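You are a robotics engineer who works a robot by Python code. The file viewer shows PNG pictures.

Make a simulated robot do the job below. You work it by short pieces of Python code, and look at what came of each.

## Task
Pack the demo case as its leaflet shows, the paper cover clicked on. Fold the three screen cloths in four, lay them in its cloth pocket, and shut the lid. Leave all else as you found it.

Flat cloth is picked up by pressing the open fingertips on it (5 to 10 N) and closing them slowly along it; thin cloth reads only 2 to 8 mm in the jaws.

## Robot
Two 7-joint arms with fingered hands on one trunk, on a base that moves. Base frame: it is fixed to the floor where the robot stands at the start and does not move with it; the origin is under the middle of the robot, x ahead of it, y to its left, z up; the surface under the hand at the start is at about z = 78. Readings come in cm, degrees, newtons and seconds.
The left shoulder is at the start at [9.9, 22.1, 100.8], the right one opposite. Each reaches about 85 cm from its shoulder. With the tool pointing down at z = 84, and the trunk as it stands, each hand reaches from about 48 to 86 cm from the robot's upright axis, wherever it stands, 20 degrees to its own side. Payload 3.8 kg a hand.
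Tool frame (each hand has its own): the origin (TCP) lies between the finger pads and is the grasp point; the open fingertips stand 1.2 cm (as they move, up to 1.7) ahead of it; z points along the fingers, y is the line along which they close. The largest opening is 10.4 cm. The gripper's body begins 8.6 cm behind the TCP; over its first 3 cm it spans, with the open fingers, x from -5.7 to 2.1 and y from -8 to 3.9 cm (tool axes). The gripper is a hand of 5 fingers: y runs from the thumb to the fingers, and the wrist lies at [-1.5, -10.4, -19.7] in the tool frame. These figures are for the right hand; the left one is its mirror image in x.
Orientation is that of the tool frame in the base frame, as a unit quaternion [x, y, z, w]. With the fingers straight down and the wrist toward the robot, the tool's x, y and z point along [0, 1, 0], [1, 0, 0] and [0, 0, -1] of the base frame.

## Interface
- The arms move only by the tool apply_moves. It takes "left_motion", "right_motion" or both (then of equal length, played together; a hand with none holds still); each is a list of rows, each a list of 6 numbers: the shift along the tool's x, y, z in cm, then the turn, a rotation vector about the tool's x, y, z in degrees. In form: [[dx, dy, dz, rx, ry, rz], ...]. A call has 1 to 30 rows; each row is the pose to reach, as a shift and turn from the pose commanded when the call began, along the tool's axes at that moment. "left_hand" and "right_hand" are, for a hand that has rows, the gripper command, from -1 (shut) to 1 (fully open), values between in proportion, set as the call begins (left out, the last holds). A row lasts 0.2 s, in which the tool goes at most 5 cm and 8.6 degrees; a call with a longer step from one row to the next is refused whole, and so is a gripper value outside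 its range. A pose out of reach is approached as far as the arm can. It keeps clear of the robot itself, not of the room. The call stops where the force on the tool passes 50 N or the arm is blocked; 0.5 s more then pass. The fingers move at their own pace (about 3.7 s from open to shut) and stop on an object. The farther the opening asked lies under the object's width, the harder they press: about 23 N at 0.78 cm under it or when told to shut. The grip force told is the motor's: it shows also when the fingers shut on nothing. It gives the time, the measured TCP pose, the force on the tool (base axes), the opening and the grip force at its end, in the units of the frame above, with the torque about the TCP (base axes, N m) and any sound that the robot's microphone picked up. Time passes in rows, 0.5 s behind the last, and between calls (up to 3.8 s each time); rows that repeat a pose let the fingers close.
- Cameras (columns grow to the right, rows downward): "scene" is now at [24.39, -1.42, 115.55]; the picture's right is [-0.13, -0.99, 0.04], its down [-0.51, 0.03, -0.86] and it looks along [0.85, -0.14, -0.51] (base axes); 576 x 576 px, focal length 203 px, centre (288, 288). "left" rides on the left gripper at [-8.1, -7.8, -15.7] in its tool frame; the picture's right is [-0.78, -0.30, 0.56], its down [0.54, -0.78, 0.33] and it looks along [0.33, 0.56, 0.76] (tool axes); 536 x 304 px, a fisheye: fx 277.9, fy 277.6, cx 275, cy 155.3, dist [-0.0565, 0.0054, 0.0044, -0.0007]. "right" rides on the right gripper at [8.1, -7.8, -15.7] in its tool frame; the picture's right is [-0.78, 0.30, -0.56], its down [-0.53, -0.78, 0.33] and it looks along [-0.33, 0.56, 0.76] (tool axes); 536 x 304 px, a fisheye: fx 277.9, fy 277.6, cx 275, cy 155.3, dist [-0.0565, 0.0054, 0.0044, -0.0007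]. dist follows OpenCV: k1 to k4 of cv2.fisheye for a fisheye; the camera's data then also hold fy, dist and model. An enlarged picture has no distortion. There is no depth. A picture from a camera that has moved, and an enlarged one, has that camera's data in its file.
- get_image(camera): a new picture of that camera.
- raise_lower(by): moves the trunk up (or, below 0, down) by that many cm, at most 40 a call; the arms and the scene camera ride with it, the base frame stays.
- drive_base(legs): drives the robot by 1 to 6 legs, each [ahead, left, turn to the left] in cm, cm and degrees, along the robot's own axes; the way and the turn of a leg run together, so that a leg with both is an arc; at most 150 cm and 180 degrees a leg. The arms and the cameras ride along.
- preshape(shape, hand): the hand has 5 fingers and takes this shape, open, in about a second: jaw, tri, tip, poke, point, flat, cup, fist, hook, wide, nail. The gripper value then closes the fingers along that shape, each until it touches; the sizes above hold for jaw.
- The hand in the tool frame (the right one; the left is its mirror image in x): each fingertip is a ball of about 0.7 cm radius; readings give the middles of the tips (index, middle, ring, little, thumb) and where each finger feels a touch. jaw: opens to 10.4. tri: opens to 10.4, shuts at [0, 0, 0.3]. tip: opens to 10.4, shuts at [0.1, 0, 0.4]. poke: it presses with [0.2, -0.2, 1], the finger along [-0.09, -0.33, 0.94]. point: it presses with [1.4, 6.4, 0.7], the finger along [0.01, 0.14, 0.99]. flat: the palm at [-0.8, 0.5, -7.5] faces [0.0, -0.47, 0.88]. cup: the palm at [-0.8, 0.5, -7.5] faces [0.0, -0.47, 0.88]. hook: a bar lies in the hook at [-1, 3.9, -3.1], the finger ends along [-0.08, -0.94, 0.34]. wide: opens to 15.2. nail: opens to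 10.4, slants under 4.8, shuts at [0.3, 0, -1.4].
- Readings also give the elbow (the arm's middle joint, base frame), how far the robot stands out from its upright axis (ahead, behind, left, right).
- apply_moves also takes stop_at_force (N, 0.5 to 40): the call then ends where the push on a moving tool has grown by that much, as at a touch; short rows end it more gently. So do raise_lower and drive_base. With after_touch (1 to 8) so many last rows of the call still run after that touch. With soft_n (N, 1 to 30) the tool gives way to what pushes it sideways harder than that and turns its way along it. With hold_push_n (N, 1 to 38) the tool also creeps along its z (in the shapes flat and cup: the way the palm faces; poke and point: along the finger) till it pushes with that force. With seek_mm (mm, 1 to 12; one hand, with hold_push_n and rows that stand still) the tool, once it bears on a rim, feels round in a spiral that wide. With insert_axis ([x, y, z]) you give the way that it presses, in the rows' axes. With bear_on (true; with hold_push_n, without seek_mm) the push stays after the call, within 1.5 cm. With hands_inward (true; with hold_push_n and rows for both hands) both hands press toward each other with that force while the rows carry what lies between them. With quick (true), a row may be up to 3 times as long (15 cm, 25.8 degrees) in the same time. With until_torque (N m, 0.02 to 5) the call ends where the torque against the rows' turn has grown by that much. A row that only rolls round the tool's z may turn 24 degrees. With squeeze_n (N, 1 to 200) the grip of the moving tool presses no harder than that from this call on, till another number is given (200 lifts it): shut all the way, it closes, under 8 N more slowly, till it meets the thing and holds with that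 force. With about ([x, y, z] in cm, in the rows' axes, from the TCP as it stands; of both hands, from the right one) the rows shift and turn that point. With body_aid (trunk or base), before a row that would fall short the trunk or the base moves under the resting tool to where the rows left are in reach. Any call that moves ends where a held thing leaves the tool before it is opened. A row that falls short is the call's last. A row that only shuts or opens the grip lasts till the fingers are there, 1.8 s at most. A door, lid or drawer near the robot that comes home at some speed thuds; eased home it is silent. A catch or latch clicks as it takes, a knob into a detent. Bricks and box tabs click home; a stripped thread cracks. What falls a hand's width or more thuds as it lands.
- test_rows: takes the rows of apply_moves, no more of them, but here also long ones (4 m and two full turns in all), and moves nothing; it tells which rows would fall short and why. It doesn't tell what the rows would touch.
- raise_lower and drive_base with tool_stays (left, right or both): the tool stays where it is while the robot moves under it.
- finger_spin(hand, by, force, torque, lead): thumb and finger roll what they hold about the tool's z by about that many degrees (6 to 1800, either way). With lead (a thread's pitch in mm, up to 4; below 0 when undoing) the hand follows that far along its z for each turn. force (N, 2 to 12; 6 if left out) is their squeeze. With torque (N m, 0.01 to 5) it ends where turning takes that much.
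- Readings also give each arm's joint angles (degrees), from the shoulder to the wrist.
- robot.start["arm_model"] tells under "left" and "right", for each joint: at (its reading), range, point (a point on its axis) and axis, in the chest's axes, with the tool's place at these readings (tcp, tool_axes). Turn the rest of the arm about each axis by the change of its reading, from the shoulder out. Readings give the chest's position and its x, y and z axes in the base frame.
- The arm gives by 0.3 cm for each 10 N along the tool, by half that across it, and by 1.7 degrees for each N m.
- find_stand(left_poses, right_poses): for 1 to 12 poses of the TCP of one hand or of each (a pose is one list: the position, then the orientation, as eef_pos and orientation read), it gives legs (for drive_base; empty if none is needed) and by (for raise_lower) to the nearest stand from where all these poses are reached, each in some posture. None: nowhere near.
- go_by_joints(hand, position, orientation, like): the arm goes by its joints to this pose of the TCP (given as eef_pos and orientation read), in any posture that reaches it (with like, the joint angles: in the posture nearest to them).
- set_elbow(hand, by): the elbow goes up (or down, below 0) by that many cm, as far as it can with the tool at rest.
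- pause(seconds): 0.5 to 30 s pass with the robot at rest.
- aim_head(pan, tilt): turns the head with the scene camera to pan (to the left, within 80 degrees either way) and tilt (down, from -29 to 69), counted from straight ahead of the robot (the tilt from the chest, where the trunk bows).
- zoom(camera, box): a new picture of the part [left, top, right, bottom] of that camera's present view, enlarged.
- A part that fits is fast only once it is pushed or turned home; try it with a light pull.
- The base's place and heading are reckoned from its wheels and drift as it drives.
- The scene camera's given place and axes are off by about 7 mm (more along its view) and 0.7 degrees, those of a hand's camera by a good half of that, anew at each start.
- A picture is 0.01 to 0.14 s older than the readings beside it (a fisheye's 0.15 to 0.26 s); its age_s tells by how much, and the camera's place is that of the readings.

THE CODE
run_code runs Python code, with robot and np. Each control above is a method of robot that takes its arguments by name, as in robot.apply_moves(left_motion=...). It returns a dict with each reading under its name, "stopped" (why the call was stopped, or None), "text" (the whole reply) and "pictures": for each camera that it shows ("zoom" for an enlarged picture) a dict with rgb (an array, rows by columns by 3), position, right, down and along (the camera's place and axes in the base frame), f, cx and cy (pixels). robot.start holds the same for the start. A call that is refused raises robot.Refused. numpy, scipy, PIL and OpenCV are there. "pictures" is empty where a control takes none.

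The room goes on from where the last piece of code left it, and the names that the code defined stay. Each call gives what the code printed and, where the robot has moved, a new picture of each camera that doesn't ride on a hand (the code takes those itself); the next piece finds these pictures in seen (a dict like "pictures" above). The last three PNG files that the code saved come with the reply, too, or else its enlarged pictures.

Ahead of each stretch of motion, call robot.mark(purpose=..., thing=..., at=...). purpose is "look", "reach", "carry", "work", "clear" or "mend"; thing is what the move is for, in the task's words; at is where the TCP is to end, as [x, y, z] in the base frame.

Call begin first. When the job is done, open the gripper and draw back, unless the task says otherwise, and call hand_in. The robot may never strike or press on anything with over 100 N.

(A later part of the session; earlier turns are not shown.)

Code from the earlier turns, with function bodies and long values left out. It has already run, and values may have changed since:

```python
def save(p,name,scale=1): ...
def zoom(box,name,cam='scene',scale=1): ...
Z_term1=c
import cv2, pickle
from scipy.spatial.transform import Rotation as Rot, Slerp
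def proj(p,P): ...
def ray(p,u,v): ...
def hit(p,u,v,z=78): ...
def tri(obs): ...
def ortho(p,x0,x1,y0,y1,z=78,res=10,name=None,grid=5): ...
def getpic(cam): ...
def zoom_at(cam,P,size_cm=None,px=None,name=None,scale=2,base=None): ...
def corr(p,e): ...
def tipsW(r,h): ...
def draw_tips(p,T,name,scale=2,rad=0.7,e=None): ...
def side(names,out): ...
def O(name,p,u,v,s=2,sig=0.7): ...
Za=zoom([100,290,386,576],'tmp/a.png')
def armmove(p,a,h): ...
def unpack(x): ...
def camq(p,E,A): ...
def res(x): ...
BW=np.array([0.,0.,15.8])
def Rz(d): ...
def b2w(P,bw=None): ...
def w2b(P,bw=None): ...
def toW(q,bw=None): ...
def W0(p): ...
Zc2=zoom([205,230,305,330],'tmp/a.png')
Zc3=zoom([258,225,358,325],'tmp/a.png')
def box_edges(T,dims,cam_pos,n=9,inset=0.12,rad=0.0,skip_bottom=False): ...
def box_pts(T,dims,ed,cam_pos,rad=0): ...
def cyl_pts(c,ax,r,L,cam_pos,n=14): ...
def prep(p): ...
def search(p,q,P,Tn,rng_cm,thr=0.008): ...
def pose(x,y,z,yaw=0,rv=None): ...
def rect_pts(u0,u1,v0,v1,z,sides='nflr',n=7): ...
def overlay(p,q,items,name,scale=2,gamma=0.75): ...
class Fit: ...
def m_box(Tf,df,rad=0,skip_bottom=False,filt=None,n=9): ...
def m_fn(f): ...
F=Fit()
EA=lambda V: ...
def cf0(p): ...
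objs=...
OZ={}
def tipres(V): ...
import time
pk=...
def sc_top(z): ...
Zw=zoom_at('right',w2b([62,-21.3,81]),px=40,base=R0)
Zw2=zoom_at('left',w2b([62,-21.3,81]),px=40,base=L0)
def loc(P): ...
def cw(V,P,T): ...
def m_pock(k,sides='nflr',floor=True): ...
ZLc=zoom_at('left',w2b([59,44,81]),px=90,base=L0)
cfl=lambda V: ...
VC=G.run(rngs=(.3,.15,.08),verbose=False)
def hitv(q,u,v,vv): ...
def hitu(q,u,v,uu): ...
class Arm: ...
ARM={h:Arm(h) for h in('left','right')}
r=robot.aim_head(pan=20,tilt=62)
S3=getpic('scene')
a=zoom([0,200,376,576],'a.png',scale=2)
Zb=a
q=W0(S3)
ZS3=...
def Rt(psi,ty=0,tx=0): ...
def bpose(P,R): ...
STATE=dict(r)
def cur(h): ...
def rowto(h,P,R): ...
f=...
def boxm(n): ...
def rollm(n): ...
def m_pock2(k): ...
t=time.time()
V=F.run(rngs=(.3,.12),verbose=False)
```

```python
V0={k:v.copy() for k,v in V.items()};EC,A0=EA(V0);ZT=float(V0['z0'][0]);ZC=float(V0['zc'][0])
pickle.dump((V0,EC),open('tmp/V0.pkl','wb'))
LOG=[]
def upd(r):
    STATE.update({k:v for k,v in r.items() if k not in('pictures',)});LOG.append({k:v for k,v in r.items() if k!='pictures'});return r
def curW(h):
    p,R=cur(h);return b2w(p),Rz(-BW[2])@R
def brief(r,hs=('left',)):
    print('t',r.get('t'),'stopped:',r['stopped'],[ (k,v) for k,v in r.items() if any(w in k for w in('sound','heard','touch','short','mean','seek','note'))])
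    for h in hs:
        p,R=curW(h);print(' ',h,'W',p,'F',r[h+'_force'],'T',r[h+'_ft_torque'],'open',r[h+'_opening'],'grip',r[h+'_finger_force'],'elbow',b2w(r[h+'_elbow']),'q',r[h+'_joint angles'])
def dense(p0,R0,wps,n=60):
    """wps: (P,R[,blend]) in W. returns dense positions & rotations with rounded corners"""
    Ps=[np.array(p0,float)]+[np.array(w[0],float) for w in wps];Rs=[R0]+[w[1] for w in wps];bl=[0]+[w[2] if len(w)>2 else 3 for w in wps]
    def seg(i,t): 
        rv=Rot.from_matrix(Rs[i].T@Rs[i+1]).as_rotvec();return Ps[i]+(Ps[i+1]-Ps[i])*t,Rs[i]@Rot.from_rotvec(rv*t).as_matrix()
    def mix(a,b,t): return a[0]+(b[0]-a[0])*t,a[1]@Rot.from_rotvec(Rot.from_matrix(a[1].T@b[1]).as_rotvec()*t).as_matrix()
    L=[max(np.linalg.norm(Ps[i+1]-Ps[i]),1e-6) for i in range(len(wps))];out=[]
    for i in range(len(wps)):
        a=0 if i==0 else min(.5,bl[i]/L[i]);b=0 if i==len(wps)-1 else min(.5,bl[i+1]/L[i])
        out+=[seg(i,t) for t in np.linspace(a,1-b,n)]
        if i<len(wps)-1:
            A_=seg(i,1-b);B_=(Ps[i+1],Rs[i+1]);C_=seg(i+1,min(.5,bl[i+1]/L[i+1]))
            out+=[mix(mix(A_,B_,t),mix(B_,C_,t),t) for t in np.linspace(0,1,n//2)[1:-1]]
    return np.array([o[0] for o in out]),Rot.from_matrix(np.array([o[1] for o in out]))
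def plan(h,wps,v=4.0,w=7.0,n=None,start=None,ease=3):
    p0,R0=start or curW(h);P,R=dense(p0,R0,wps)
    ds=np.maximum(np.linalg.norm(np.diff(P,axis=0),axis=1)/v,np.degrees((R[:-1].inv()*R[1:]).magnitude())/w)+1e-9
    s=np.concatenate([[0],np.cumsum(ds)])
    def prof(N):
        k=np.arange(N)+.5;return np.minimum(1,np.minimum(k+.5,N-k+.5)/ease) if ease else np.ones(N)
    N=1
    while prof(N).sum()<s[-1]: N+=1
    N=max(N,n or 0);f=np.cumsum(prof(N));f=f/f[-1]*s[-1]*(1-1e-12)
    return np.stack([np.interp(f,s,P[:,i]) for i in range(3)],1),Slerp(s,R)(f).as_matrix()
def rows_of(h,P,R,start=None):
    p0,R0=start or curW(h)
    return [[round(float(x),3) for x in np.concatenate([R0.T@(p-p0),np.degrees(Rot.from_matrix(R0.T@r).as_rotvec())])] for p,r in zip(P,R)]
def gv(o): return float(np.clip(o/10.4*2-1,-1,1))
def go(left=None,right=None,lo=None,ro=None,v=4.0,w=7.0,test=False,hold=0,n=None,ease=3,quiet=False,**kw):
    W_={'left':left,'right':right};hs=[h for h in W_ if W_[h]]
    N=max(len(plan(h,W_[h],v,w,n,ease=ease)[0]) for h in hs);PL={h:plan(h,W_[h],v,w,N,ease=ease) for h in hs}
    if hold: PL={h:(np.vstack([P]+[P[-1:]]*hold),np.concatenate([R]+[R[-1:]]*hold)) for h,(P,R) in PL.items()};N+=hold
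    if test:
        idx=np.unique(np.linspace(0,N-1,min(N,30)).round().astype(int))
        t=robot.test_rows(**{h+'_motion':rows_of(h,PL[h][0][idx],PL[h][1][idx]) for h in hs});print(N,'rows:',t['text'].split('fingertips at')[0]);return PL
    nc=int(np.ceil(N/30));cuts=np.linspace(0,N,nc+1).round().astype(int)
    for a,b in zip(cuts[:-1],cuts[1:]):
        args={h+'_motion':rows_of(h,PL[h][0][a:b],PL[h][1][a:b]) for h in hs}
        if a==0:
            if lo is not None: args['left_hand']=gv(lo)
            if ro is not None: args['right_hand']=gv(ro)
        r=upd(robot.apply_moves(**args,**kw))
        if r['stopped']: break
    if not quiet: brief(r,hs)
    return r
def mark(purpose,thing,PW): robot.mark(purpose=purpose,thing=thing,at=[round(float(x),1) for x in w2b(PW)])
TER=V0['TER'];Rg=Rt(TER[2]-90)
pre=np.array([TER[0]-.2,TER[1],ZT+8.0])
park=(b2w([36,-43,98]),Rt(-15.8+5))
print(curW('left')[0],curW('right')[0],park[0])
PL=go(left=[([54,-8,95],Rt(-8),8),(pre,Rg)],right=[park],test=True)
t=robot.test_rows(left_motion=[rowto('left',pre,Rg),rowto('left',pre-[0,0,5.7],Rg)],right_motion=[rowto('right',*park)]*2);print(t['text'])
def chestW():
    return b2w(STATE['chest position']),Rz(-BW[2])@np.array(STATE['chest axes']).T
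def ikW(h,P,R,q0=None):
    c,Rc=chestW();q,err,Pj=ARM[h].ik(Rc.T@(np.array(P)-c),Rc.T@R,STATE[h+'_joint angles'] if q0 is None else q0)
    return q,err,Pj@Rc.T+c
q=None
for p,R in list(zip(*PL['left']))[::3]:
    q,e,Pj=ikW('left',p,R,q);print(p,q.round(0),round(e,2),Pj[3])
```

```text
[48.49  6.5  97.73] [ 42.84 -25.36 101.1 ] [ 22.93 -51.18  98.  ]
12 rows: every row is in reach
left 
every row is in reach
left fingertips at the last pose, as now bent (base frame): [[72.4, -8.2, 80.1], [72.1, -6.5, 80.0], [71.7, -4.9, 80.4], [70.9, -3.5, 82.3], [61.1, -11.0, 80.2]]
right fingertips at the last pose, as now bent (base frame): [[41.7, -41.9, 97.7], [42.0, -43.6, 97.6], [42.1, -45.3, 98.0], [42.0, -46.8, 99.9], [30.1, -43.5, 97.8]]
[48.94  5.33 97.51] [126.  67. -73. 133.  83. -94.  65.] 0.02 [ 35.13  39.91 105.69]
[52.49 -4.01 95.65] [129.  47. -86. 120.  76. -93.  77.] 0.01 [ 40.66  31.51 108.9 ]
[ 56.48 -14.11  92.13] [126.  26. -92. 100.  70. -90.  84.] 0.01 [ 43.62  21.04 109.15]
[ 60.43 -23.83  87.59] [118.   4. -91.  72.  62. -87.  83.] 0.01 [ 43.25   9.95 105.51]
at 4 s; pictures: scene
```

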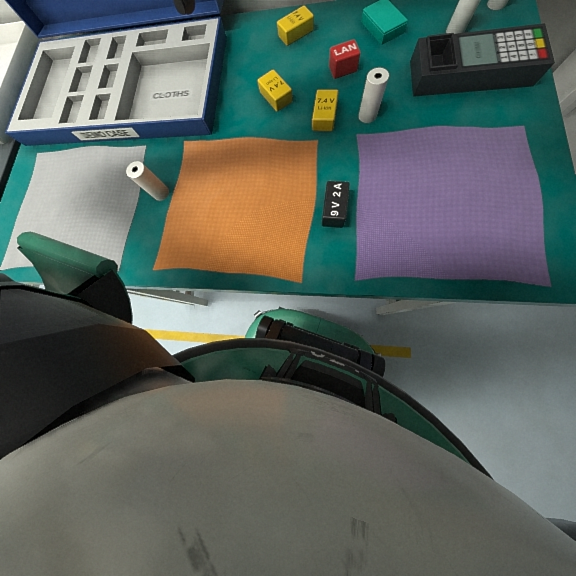

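```python
mark('reach','card terminal',pre)
r=go(left=[([54,-8,95],Rt(-8),8),(pre,Rg)],right=[park],lo=9.5,v=3.2)
print(r['text'])
def armpic(p,h,a,tcp):
    q=dict(p);R=Rot.from_rotvec(np.radians(a[3:])).as_matrix()
    q['position']=tcp+R@(p['position']-tcp)+a[:3]
    for k in('right','down','along'): q[k]=R@p[k]
    return q
def zw(cam,PW,size,name=None,scale=2,base=None):
    """zoom on W point; size in cm across"""
    base=base or getpic(cam)
    p=zoom_at(cam,w2b(PW),size_cm=size,base=base,name=name,scale=scale);return p
def QW(p): return toW(corr(p,EC[p['cam']]))
Lb=getpic('left');Lb['cam']='left';save(Lb,'a.png',2)
p1=zw('left',[TER[0],TER[1],80],20,'b.png',base=Lb)
```

```text
t 7.5 stopped: None []
  left W [ 61.67 -27.08  86.03] F [0.1, 0.2, 0.3] T [-0.02, 0.03, -0.01] open 9.48 grip 0.0 elbow [ 41.82   5.62 103.01] q [112.6, -4.7, -86.5, 58.0, 55.6, -88.0, 78.7]
  right W [ 22.95 -51.2   97.93] F [0.4, -0.1, 0.1] T [0.01, 0.07, 0.03] open 10.36 grip 0.0 elbow [-13.51 -47.71  97.59] q [130.9, 116.2, -71.6, 127.3, 101.5, -89.9, 8.1]
t: 7.5
left_eef_pos: [66.71, -9.27, 86.03]
left_orientation: [0.595, 0.803, 0.0, -0.002]
left_force: [0.1, 0.2, 0.3]
left_ft_torque: [-0.02, 0.03, -0.01]
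left_opening: 9.48
left_finger_force: 0.0
left_shape: jaw
left_fingertips: [[-0.55, 5.37, 0.39], [1.05, 5.52, 0.4], [2.64, 5.53, -0.02], [4.21, 5.07, -1.6], [0.01, -5.58, 0.33]]
left_joint angles: [112.6, -4.7, -86.5, 58.0, 55.6, -88.0, 78.7]
left_elbow: [38.71, 16.79, 103.01]
right_eef_pos: [36.02, -43.02, 97.93]
right_orientation: [0.674, 0.738, 0.0, -0.003]
right_force: [0.4, -0.1, 0.1]
right_ft_torque: [0.01, 0.07, 0.03]
right_opening: 10.36
right_finger_force: 0.0
right_shape: jaw
right_fingertips: [[0.57, 5.83, 0.26], [-1.13, 5.9, 0.38], [-2.81, 5.84, -0.06], [-4.25, 5.66, -1.93], [-0.07, -5.97, 0.18]]
right_joint angles: [130.9, 116.2, -71.6, 127.3, 101.5, -89.9, 8.1]
right_elbow: [-0.01, -49.59, 97.59]
left joints allow a turn about the tool's z of: [100.0, -30.0]
right joints allow a turn about the tool's z of: [60.0, -90.0]
trunk travel left (down, up): [-10.5, 35.1]
robot x, y, heading: [0.17, 0.08, 0.1]
stands out: [74.0, 32.0, 30.0, 56.0]
chest position: [6.22, -0.02, 101.94]
chest axes: [[0.9485, 0.0001, -0.3167], [0.0, 1.0, 0.0003], [0.3167, -0.0002, 0.9485]]
head pan, tilt: [19.9, 62.0]
at 7 s; pictures: scene, a.png, b.png
```

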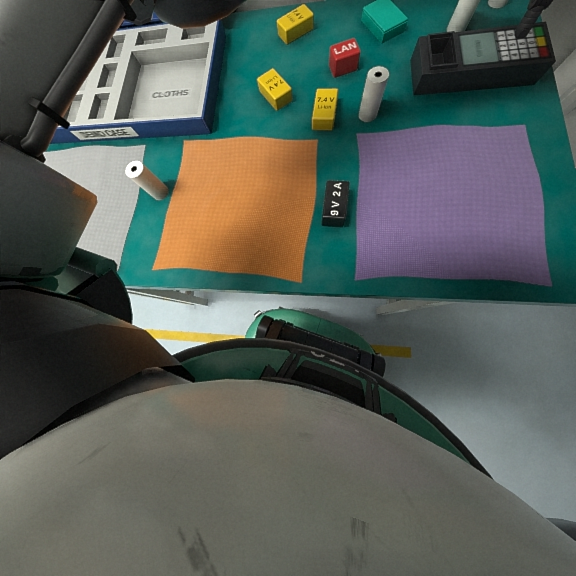

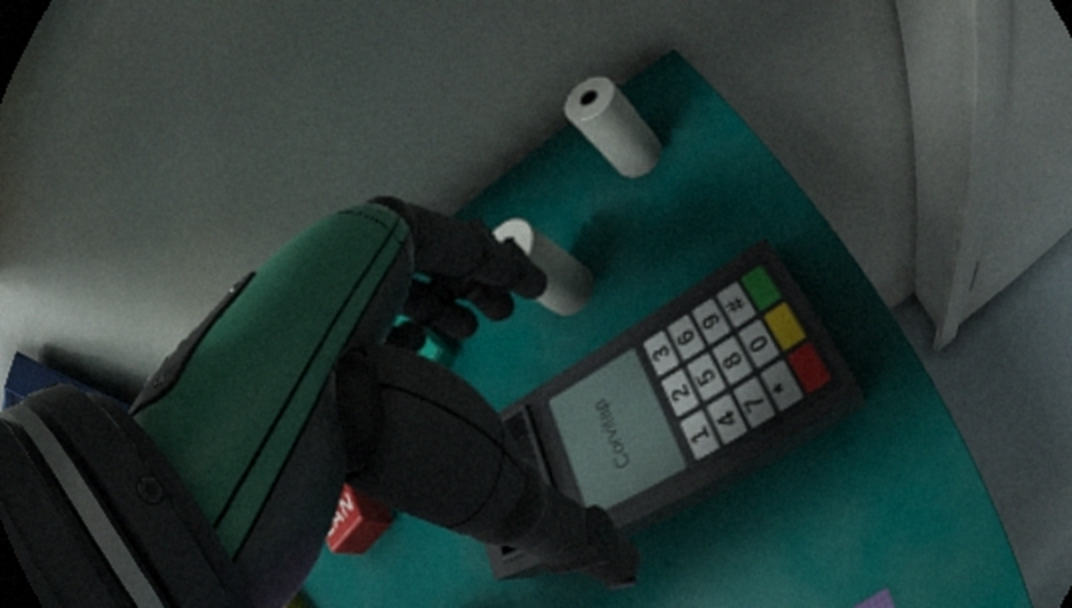

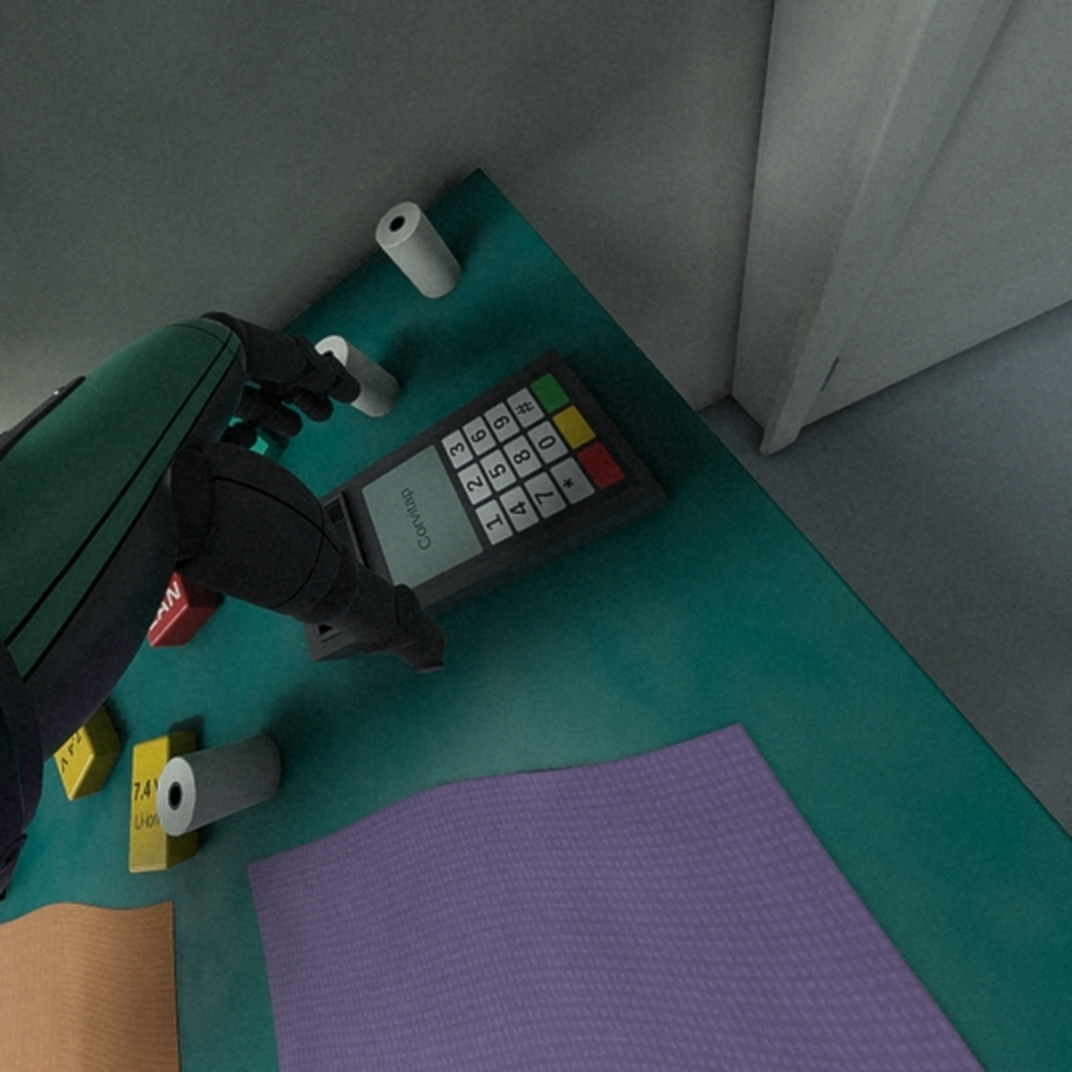

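```python
def T4(P,R): T=np.eye(4);T[:3,:3]=R;T[:3,3]=P;return T
def inv(T): return np.linalg.inv(T)
def ap(T,P): return np.asarray(P)@T[:3,:3].T+T[:3,3]
def D6(a,piv): # W-frame small motion about pivot
    R=Rot.from_rotvec(np.radians(a[3:6])).as_matrix();return T4(piv-R@piv+a[:3],R)
def L6(a): return T4(a[:3],Rot.from_rotvec(np.radians(a[3:6])).as_matrix())
def camT(q,T):
    q=dict(q);q['position']=ap(T,q['position'])
    for k in('right','down','along'): q[k]=T[:3,:3]@q[k]
    return q
def hand_caps(h,Tt):
    m=1 if h=='left' else -1;tp=np.array(STATE[h+'_fingertips']);C=[]
    f=lambda x,y,z:np.array([m*x,y,z])
    C+=[(f(1.5,-10.4,-19.7),f(1.5,-5,-13),4.8),(f(0.3,-4,-12),f(0.3,1.3,-7.3),2.7),(f(3,-4,-12),f(3,1.3,-7.3),2.9)]
    th=tp[4];mid=f(0,.55*th[1]-2.2,-4.2);C+=[(f(0,-4,-9),mid,1.9),(mid,th,1.2)]
    for i in range(4):
        k=np.array([m*(-.9+1.85*i),2.2,-7.0]);t=tp[i];mi=(k+t)/2+np.array([0,1.0,0]);C+=[(k,mi,1.25),(mi,t,1.0)]
    C+=[(f(-8.6,-8.8,-17),f(-8.6,-8.8,-17.01),3.0)]
    return [(ap(Tt,a),ap(Tt,b),r) for a,b,r in C]
def occl(P,c,caps=(),boxes=(),cyls=()):
    P=np.atleast_2d(P);ts=np.linspace(0.004,1,120)**1.5;S=P[:,None]+(c-P)[:,None]*ts[None,:,None];o=np.zeros(len(P),bool)
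    for a,b,r in caps:
        ab=b-a;t=np.clip(((c-a)@ab)/(ab@ab),0,1)
        if np.linalg.norm(c-a-t*ab)<r+.2: continue
        t=np.clip(((S-a)@ab)/(ab@ab),0,1);o|=(np.linalg.norm(S-a-t[...,None]*ab,axis=-1)<r).any(1)
    for T,d in boxes: o|=(np.abs(ap(inv(T),S))<np.array(d)/2+.12).all(-1).any(1)
    for T,(r,L) in cyls:
        Q=ap(inv(T),S);o|=((np.abs(Q[...,0])<L/2+.1)&(np.hypot(Q[...,1],Q[...,2])<r+.1)).any(1)
    return o
# world objects: pose (centre; x = long axis), kind, dims
WO={}
for n,(v,dn,rad) in objs.items(): WO[n]=dict(T=pose(V0[n][0],V0[n][1],ZT+V0[dn][2]/2,V0[n][2]),kind='box',d=V0[dn].copy(),rad=rad)
for n in('rA','rB','rC','rD'): WO[n]=dict(T=T4([*V0[n],ZT+V0['dR'][1]/2],np.array([[0,0,1.],[0,1,0],[-1,0,0]]).T),kind='cyl',d=V0['dR'].copy())
def obj_model(n,Tf,occ=None,skip_bottom=False):
    o=WO[n]
    def mf(V,c):
        if o['kind']=='box':
            ed=box_edges(Tf(V),o['d'],c,n=12,inset=.07 if o['rad']<.1 else .1,skip_bottom=skip_bottom)
            def f(V,c):
                T=Tf(V);P,Tn=box_pts(T,o['d'],ed,c,o['rad'])
                if 'feat' in o: P=np.vstack([P,ap(T,o['feat'][0])]);Tn=np.vstack([Tn,o['feat'][1]@T[:3,:3].T])
                return P,Tn
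        else:
            def f(V,c): T=Tf(V);return cyl_pts(T[:3,3],T[:3,0],o['d'][0],o['d'][1],c,n=18)
        keep=~occ(f(V,c)[0],c,n) if occ else slice(None)
        def g(V,c): P,Tn=f(V,c);return P[keep],Tn[keep]
        return g
    return mf
def static_model(P,Tn,occ=None,Tf=None):
    def mf(V,c):
        def f(V,c):
            if Tf is None: return P,Tn
            T=Tf(V);return ap(T,P),Tn@T[:3,:3].T
        keep=~occ(f(V,c)[0],c,None) if occ else slice(None)
        def g(V,c): a,b=f(V,c);return a[keep],b[keep]
        return g
    return mf
# printed features of the terminal, in its own frame
Tt=WO['TER']['T'];ztop=WO['TER']['d'][2]/2
def ortho_obj(q,T,z,ext,res,name,grid=1):
    qq=camT(q,inv(T));return ortho(qq,-ext[0],ext[0],-ext[1],ext[1],z=z,res=res,name=name,grid=grid)
ortho_obj(W0(OZ['TER','right']),Tt,ztop,(10,5),55,'tmp/1.png');ortho_obj(QW(p1),Tt,ztop,(10,5),55,'tmp/2.png');side(['tmp/1.png','tmp/2.png'],'a.png')
```

```text
at 7 s; pictures: 1.png, 2.png, a.png
```

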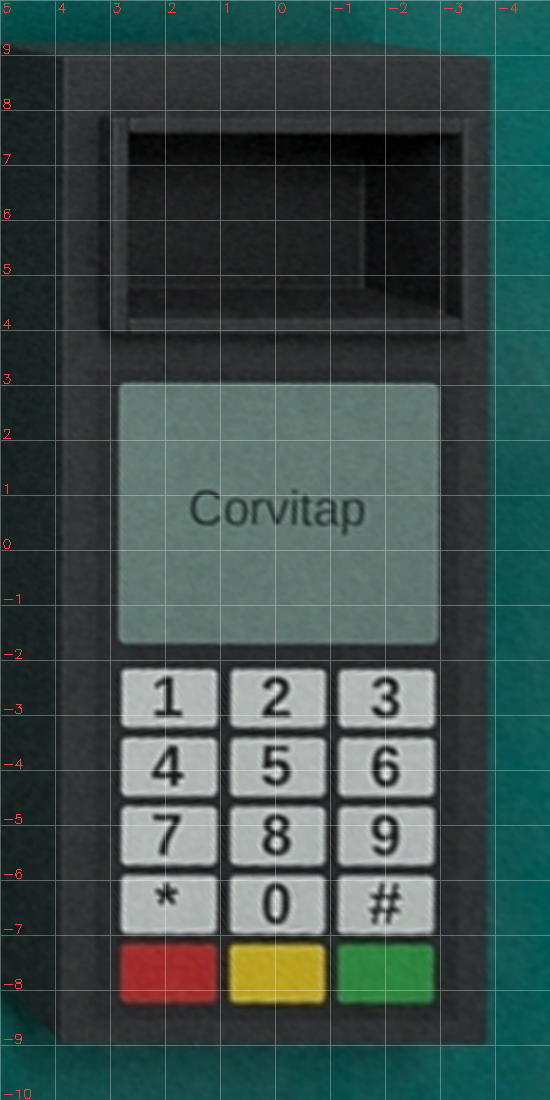

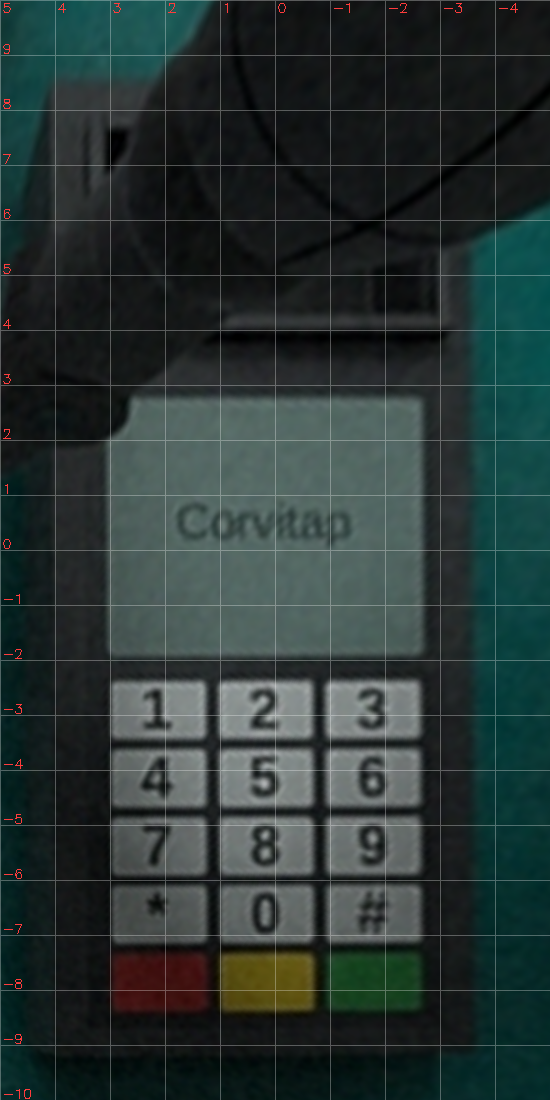

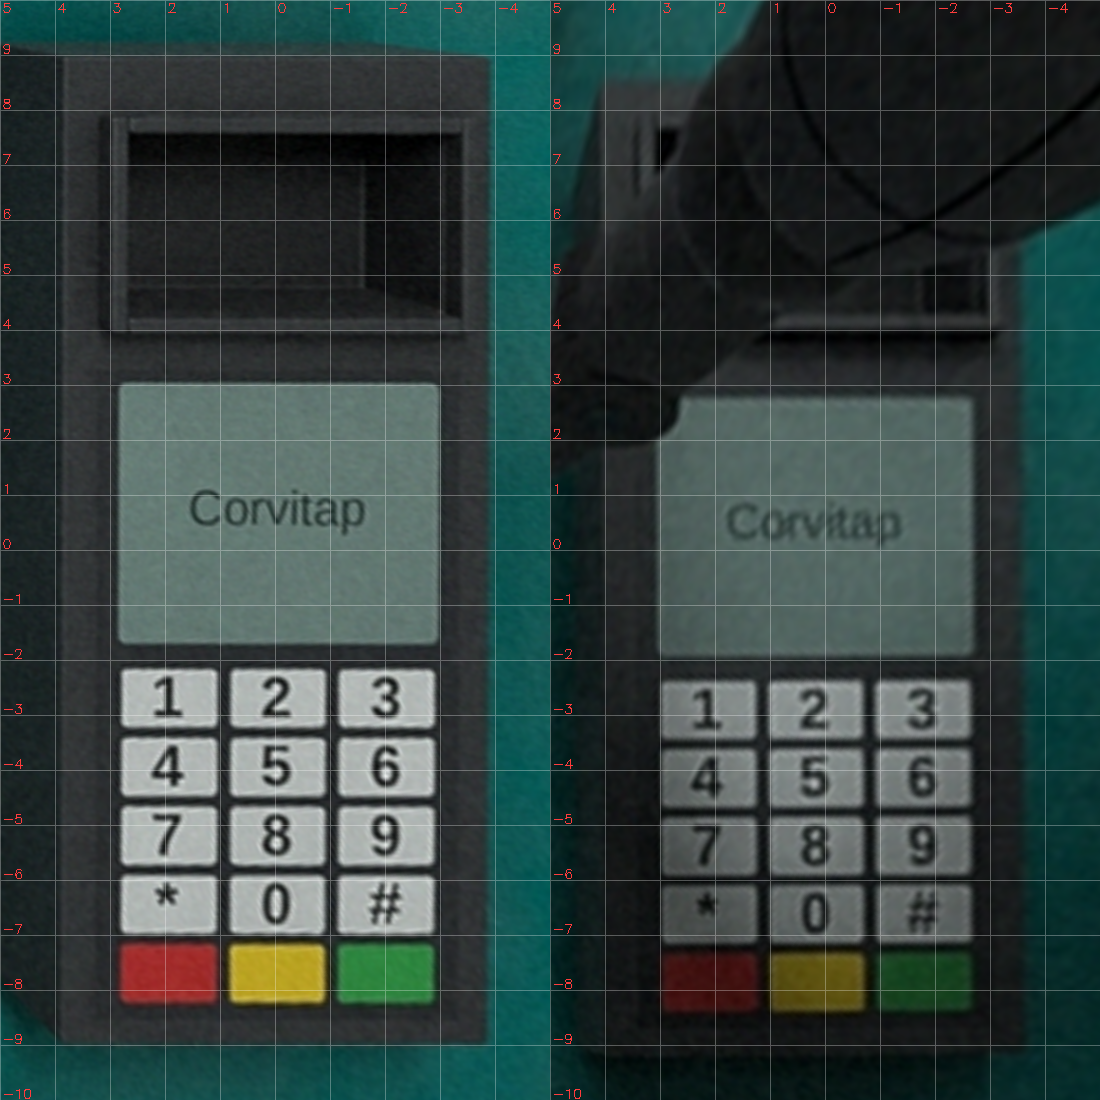

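```python
def feat_pts(V):
    z=ztop+V['zf'][0];s=V['scr'];k=V['key']
    P1,T1=rect_pts(s[0],s[1],s[2],s[3],z,'nflr',7)
    P=[];T=[]
    for y in(-2.45,-1.5,-.5,.5,1.5,2.45):
        for x in(k[0],k[1]): P.append([x,y,z]);T.append([0,1,0])
    for x in(-2.7,-3.95,-5.2,-6.45,-7.7):
        for y in(k[2],k[3]): P.append([x,y,z]);T.append([1,0,0])
    return np.vstack([P1,P]),np.vstack([T1,T])
G=Fit();G.par('zf',.03,.1);G.par('scr',[-1.7,3.03,-2.9,2.9],.3);G.par('key',[-8.22,-2.16,-2.85,2.85],.3)
G.par('well',[4.3,7.6,-2.97,2.97],.3);G.par('zw',.4,.2)
for p in(OZ['TER','right'],OZ['TER','left'],Z_term1,ZS3[0]):
    q=W0(p);G.add(p,lambda V,q=q:q,m_fn(lambda V,c:(ap(Tt,feat_pts(V)[0]),feat_pts(V)[1]@Tt[:3,:3].T)))
for p,sd in((Zw,'fl'),(Zw2,'f'),(Z_term1,'fl'),(OZ['TER','right'],'fl')):
    q=W0(p);G.add(p,lambda V,q=q:q,m_fn(lambda V,c,sd=sd:(ap(Tt,rect_pts(*V['well'],ztop+V['zw'][0],sd)[0]),rect_pts(*V['well'],0,sd)[1]@Tt[:3,:3].T)))
Vf=G.run(rngs=(.1,.06));print(G.stats)
WO['TER']['feat']=feat_pts(Vf)
def pocket_pts(k,floor=False,n=7):
    P,T=rect_pts(*V0[k],ZC,'nflr',n if k not in'TC' else 12)
    return cw(V0,P,T)
DH={'left':np.zeros(6),'right':np.zeros(6)}   # true minus told, W frame, about the TCP
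def toldT(h): return T4(*curW(h))
def trueT(h): T=toldT(h);return D6(DH[h],T[:3,3])@T
def occluder(skip=(),hands=('left',),extraT=None):
    caps=sum([hand_caps(h,trueT(h)) for h in hands],[])
    def occ(P,c,me):
        bx=[(o['T'],o['d']) for n,o in WO.items() if o['kind']=='box' and n!=me and n not in skip]
        cy=[(o['T'],o['d']) for n,o in WO.items() if o['kind']=='cyl' and n!=me and n not in skip]
        return occl(P,c,caps,bx,cy)
    return occ
def reg_hand(h,pics,names=(),pockets=(),rngs=(.5,.25,.1),show=None,a0=None,sg=(.4,.4,.4,.4,.4,.4)):
    G=Fit();G.par('a',DH[h] if a0 is None else a0,sg);piv=curW(h)[0];occ=occluder(hands=(h,))
    for p in pics:
        q=QW(p);cf=lambda V,q=q:camT(q,D6(V['a'],piv))
        for n in names: G.add(p,cf,obj_model(n,lambda V,n=n:WO[n]['T'],occ),n)
        for k in pockets: G.add(p,cf,static_model(*pocket_pts(k),occ),k)
    V=G.run(rngs=rngs);DH[h]=V['a'].copy();print([s for s in G.stats if s[1]])
    if show: G.show(pics[0],show)
    return G
p2=zw('left',[66,-31,81],11,base=Lb)
G=reg_hand('left',[p1,p2],['TER','rA','rB','rC','B1'],show='a.png')
print(trueT('left'))
```

```text
zf [0.06] +- [0.01]
scr [-1.68  3.07 -2.94  2.88] +- [0.01 0.01 0.02 0.02]
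key [-8.2  -2.13 -2.86  2.84] +- [0.02 0.01 0.02 0.02]
well [ 4.3   7.63 -2.97  2.96] +- [0.3  0.01 0.3  0.02]
zw [0.47] +- [0.03]
[('', 50, 50, 0.005), ('', 50, 50, 0.004), ('', 50, 50, 0.006), ('', 40, 50, 0.005), ('', 14, 14, 0.005), ('', 7, 7, 0.005), ('', 14, 14, 0.005), ('', 14, 14, 0.006)]
a [ 0.09  0.2   0.23  0.   -0.41 -0.35] +- [0.01 0.01 0.02 0.09 0.08 0.03]
[('TER', 97, 98, 0.009), ('rA', 14, 14, 0.049), ('rB', 22, 22, 0.04), ('rC', 39, 39, 0.025), ('B1', 1, 1, 0.008), ('TER', 97, 98, 0.009), ('rB', 22, 22, 0.006), ('rC', 39, 39, 0.012)]
[[ -0.01   1.     0.    61.75]
 [  1.     0.01   0.   -26.88]
 [  0.     0.    -1.    86.26]
 [  0.     0.     0.     1.  ]]
at 7 s; pictures: a.png
```

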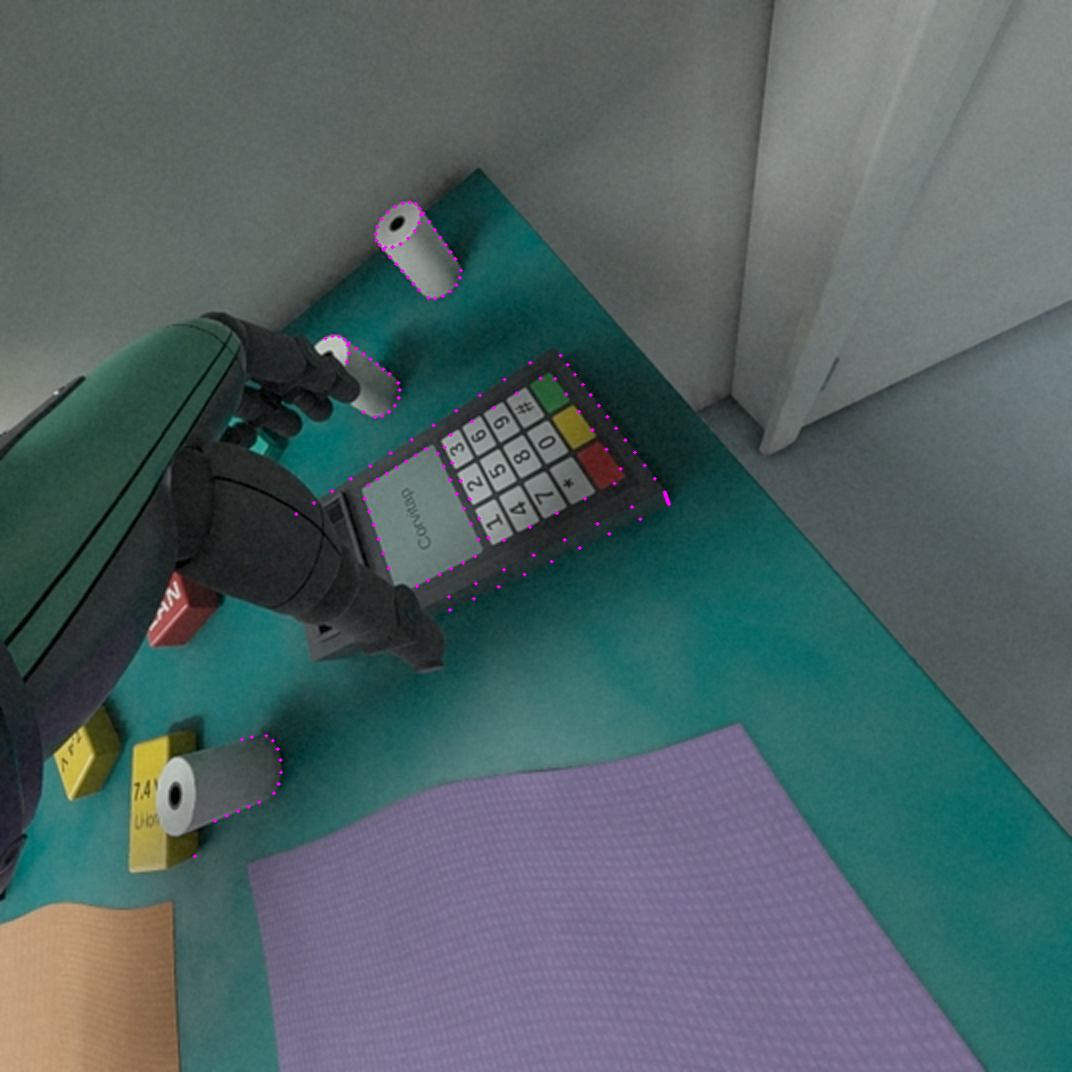

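```python
def told(h,P,R,bl=None):
    a=DH[h];out=(np.array(P,float)-a[:3],Rot.from_rotvec(np.radians(-a[3:])).as_matrix()@R)
    return out if bl is None else out+(bl,)
def grip(h,o,n=1,**kw):
    r=upd(robot.apply_moves(**{h+'_motion':[[0]*6]*n,h+'_hand':gv(o)},**kw));brief(r,(h,));print('  tips',r[h+'_fingertips']);return r
Pg=np.array([61.9,-27.2,ZT+2.42])
mark('reach','card terminal',Pg)
r=go(left=[told('left',Pg,Rg)],v=1.6,stop_at_force=8)
r=grip('left',6.9)
print(r['text'])
Lb=getpic('left');Lb['cam']='left';save(Lb,'a.png',2)
```

```text
t 10.2 stopped: None []
  left W [ 61.86 -27.4   80.24] F [0.1, 0.0, 0.2] T [0.01, 0.04, 0.02] open 9.48 grip 0.1 elbow [ 41.9    5.59 100.01] q [106.8, -4.7, -88.7, 57.9, 51.6, -83.7, 81.5]
t 11.9 stopped: None [('left_mean force', [0.55, 0.33, 0.21]), ('left_touch', [[-0.52, 3.81, 0.44], [1.13, 3.76, 0.43], [2.76, 3.8, -0.01], None, [0.02, -3.98, 0.0]]), ('right_mean force', [0.08, -0.04, 0.17])]
  left W [ 61.88 -27.4   80.23] F [0.5, 0.4, 0.1] T [0.0, -0.07, -0.09] open 8.1 grip 22.9 elbow [ 41.9    5.59 100.01] q [106.8, -4.6, -88.8, 58.1, 51.4, -83.6, 81.6]
  tips [[-0.57, 4.23, 0.43], [1.08, 4.19, 0.38], [2.77, 4.18, -0.02], [4.16, 4.07, -1.18], [0.0, -4.64, 0.53]]
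t: 11.9
left_eef_pos: [67.0, -9.52, 80.23]
left_orientation: [0.597, 0.802, -0.002, 0.002]
left_force: [0.5, 0.4, 0.1]
left_mean force: [0.55, 0.33, 0.21]
left_ft_torque: [0.0, -0.07, -0.09]
left_opening: 8.1
left_finger_force: 22.9
left_shape: jaw
left_fingertips: [[-0.57, 4.23, 0.43], [1.08, 4.19, 0.38], [2.77, 4.18, -0.02], [4.16, 4.07, -1.18], [0.0, -4.64, 0.53]]
left_touch: [[-0.52, 3.81, 0.44], [1.13, 3.76, 0.43], [2.76, 3.8, -0.01], -, [0.02, -3.98, 0.0]]
left_joint angles: [106.8, -4.6, -88.8, 58.1, 51.4, -83.6, 81.6]
left_elbow: [38.79, 16.79, 100.01]
right_eef_pos: [36.04, -42.98, 97.96]
right_orientation: [0.676, 0.737, 0.001, -0.001]
right_force: [0.0, 0.0, 0.2]
right_mean force: [0.08, -0.04, 0.17]
right_ft_torque: [0.0, 0.01, 0.0]
right_opening: 10.36
right_finger_force: 0.1
right_shape: jaw
right_fingertips: [[0.57, 5.83, 0.26], [-1.13, 5.9, 0.38], [-2.81, 5.84, -0.06], [-4.25, 5.66, -1.93], [-0.07, -5.97, 0.18]]
right_joint angles: [130.9, 116.3, -71.6, 127.5, 101.4, -89.7, 8.3]
right_elbow: [-0.01, -49.49, 97.64]
left joints allow a turn about the tool's z of: [100.0, -20.0]
trunk travel left (down, up): [-10.5, 35.1]
robot x, y, heading: [0.17, 0.08, 0.1]
stands out: [74.0, 32.0, 30.0, 56.0]
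chest position: [6.22, -0.02, 101.94]
chest axes: [[0.9485, 0.0, -0.3167], [0.0, 1.0, 0.0001], [0.3167, -0.0001, 0.9485]]
head pan, tilt: [19.9, 62.0]
at 12 s; pictures: scene, a.png
```

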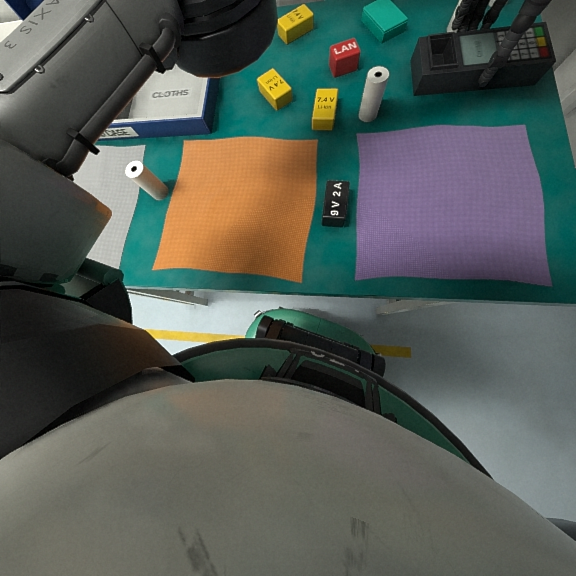

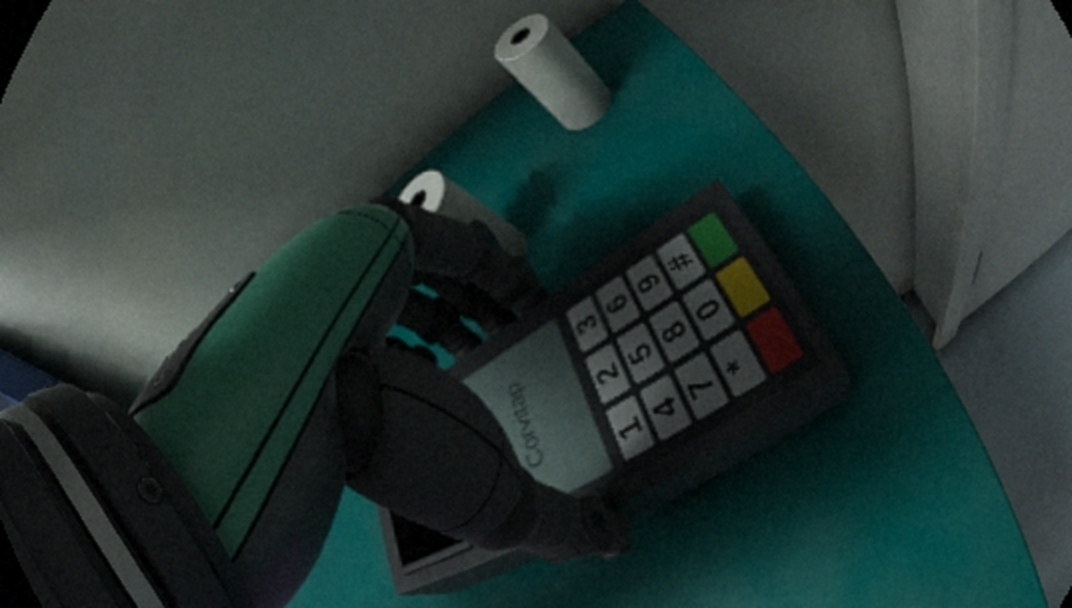

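```python
HELD={}
HELD['left']=('TER',inv(trueT('left'))@WO['TER']['T'])
tr=(np.array([56,33,92.]),Rt(-90))
wp=[([61.8,-27.4,88.5],Rg,3),([53,0,92],Rt(-35),12),tr]
PL=go(left=wp,test=True)
mark('carry','card terminal',tr[0])
r=go(left=wp,v=3.2,w=6)
print(r['left_fingertips'],r.get('left_touch'))
```

```text
20 rows: every row is in reach
left 
t 17.3 stopped: None [('left_touch', [[-0.61, 3.64, 0.33], [1.11, 3.72, 0.42], [2.78, 3.69, 0.04], None, [-0.12, -4.07, -0.02]])]
  left W [55.66 32.94 92.24] F [0.1, -0.1, -2.8] T [0.02, 0.0, 0.0] open 8.02 grip 23.1 elbow [ 26.01  45.97 101.89] q [97.2, 90.3, -60.6, 85.0, 125.2, -98.8, -70.5]
[[-0.62, 4.08, 0.38], [1.08, 4.19, 0.38], [2.77, 4.18, -0.02], [4.16, 4.07, -1.18], [-0.11, -4.61, 0.52]] [[-0.61, 3.64, 0.33], [1.11, 3.72, 0.42], [2.78, 3.69, 0.04], None, [-0.12, -4.07, -0.02]]
at 17 s; pictures: scene
```

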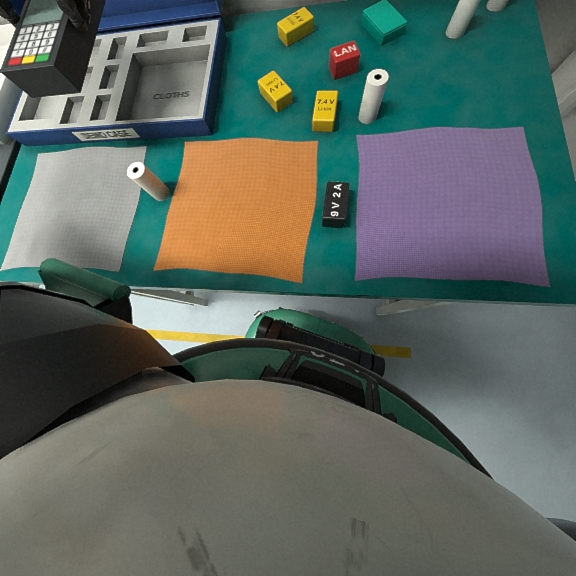

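```python
def baseW():
    x,y,hd=STATE['robot x, y, heading'];return np.array([*b2w([x,y,0])[:2],hd-BW[2]])
def drive_to(u,v,hd=None,**kw):
    b=baseW();d=Rz(-b[2])@np.array([u-b[0],v-b[1],0]);dh=0 if hd is None else hd-b[2]
    r=upd(robot.drive_base(legs=[[round(float(d[0]),2),round(float(d[1]),2),round(float(dh),2)]],**kw));print('drove',r['stopped'],r['t'],baseW());return r
mark('carry','card terminal',[56.3,50,92])
r=drive_to(0.5,17)
r=upd(robot.aim_head(pan=42,tilt=14));brief(r)
Sb=getpic('scene');Sb['cam']='scene';Lb=getpic('left');Lb['cam']='left';save(Lb,'a.png',2)
ps=zw('scene',[64,38,81],45,'b.png',base=Sb)
```

```text
drove None 19.0 [  0.49  16.61 -15.9 ]
t 20.6 stopped: None [('left_touch', [[-0.65, 3.78, 0.39], [1.09, 3.71, 0.41], [2.78, 3.71, 0.01], None, [0.06, -4.06, -0.15]])]
  left W [56.14 49.94 92.3 ] F [0.1, 0.0, -2.8] T [0.0, 0.02, -0.01] open 8.04 grip 22.9 elbow [ 26.56  62.94 101.9 ] q [97.2, 90.3, -60.5, 85.0, 125.1, -98.8, -70.3]
at 21 s; pictures: scene, a.png, b.png
```

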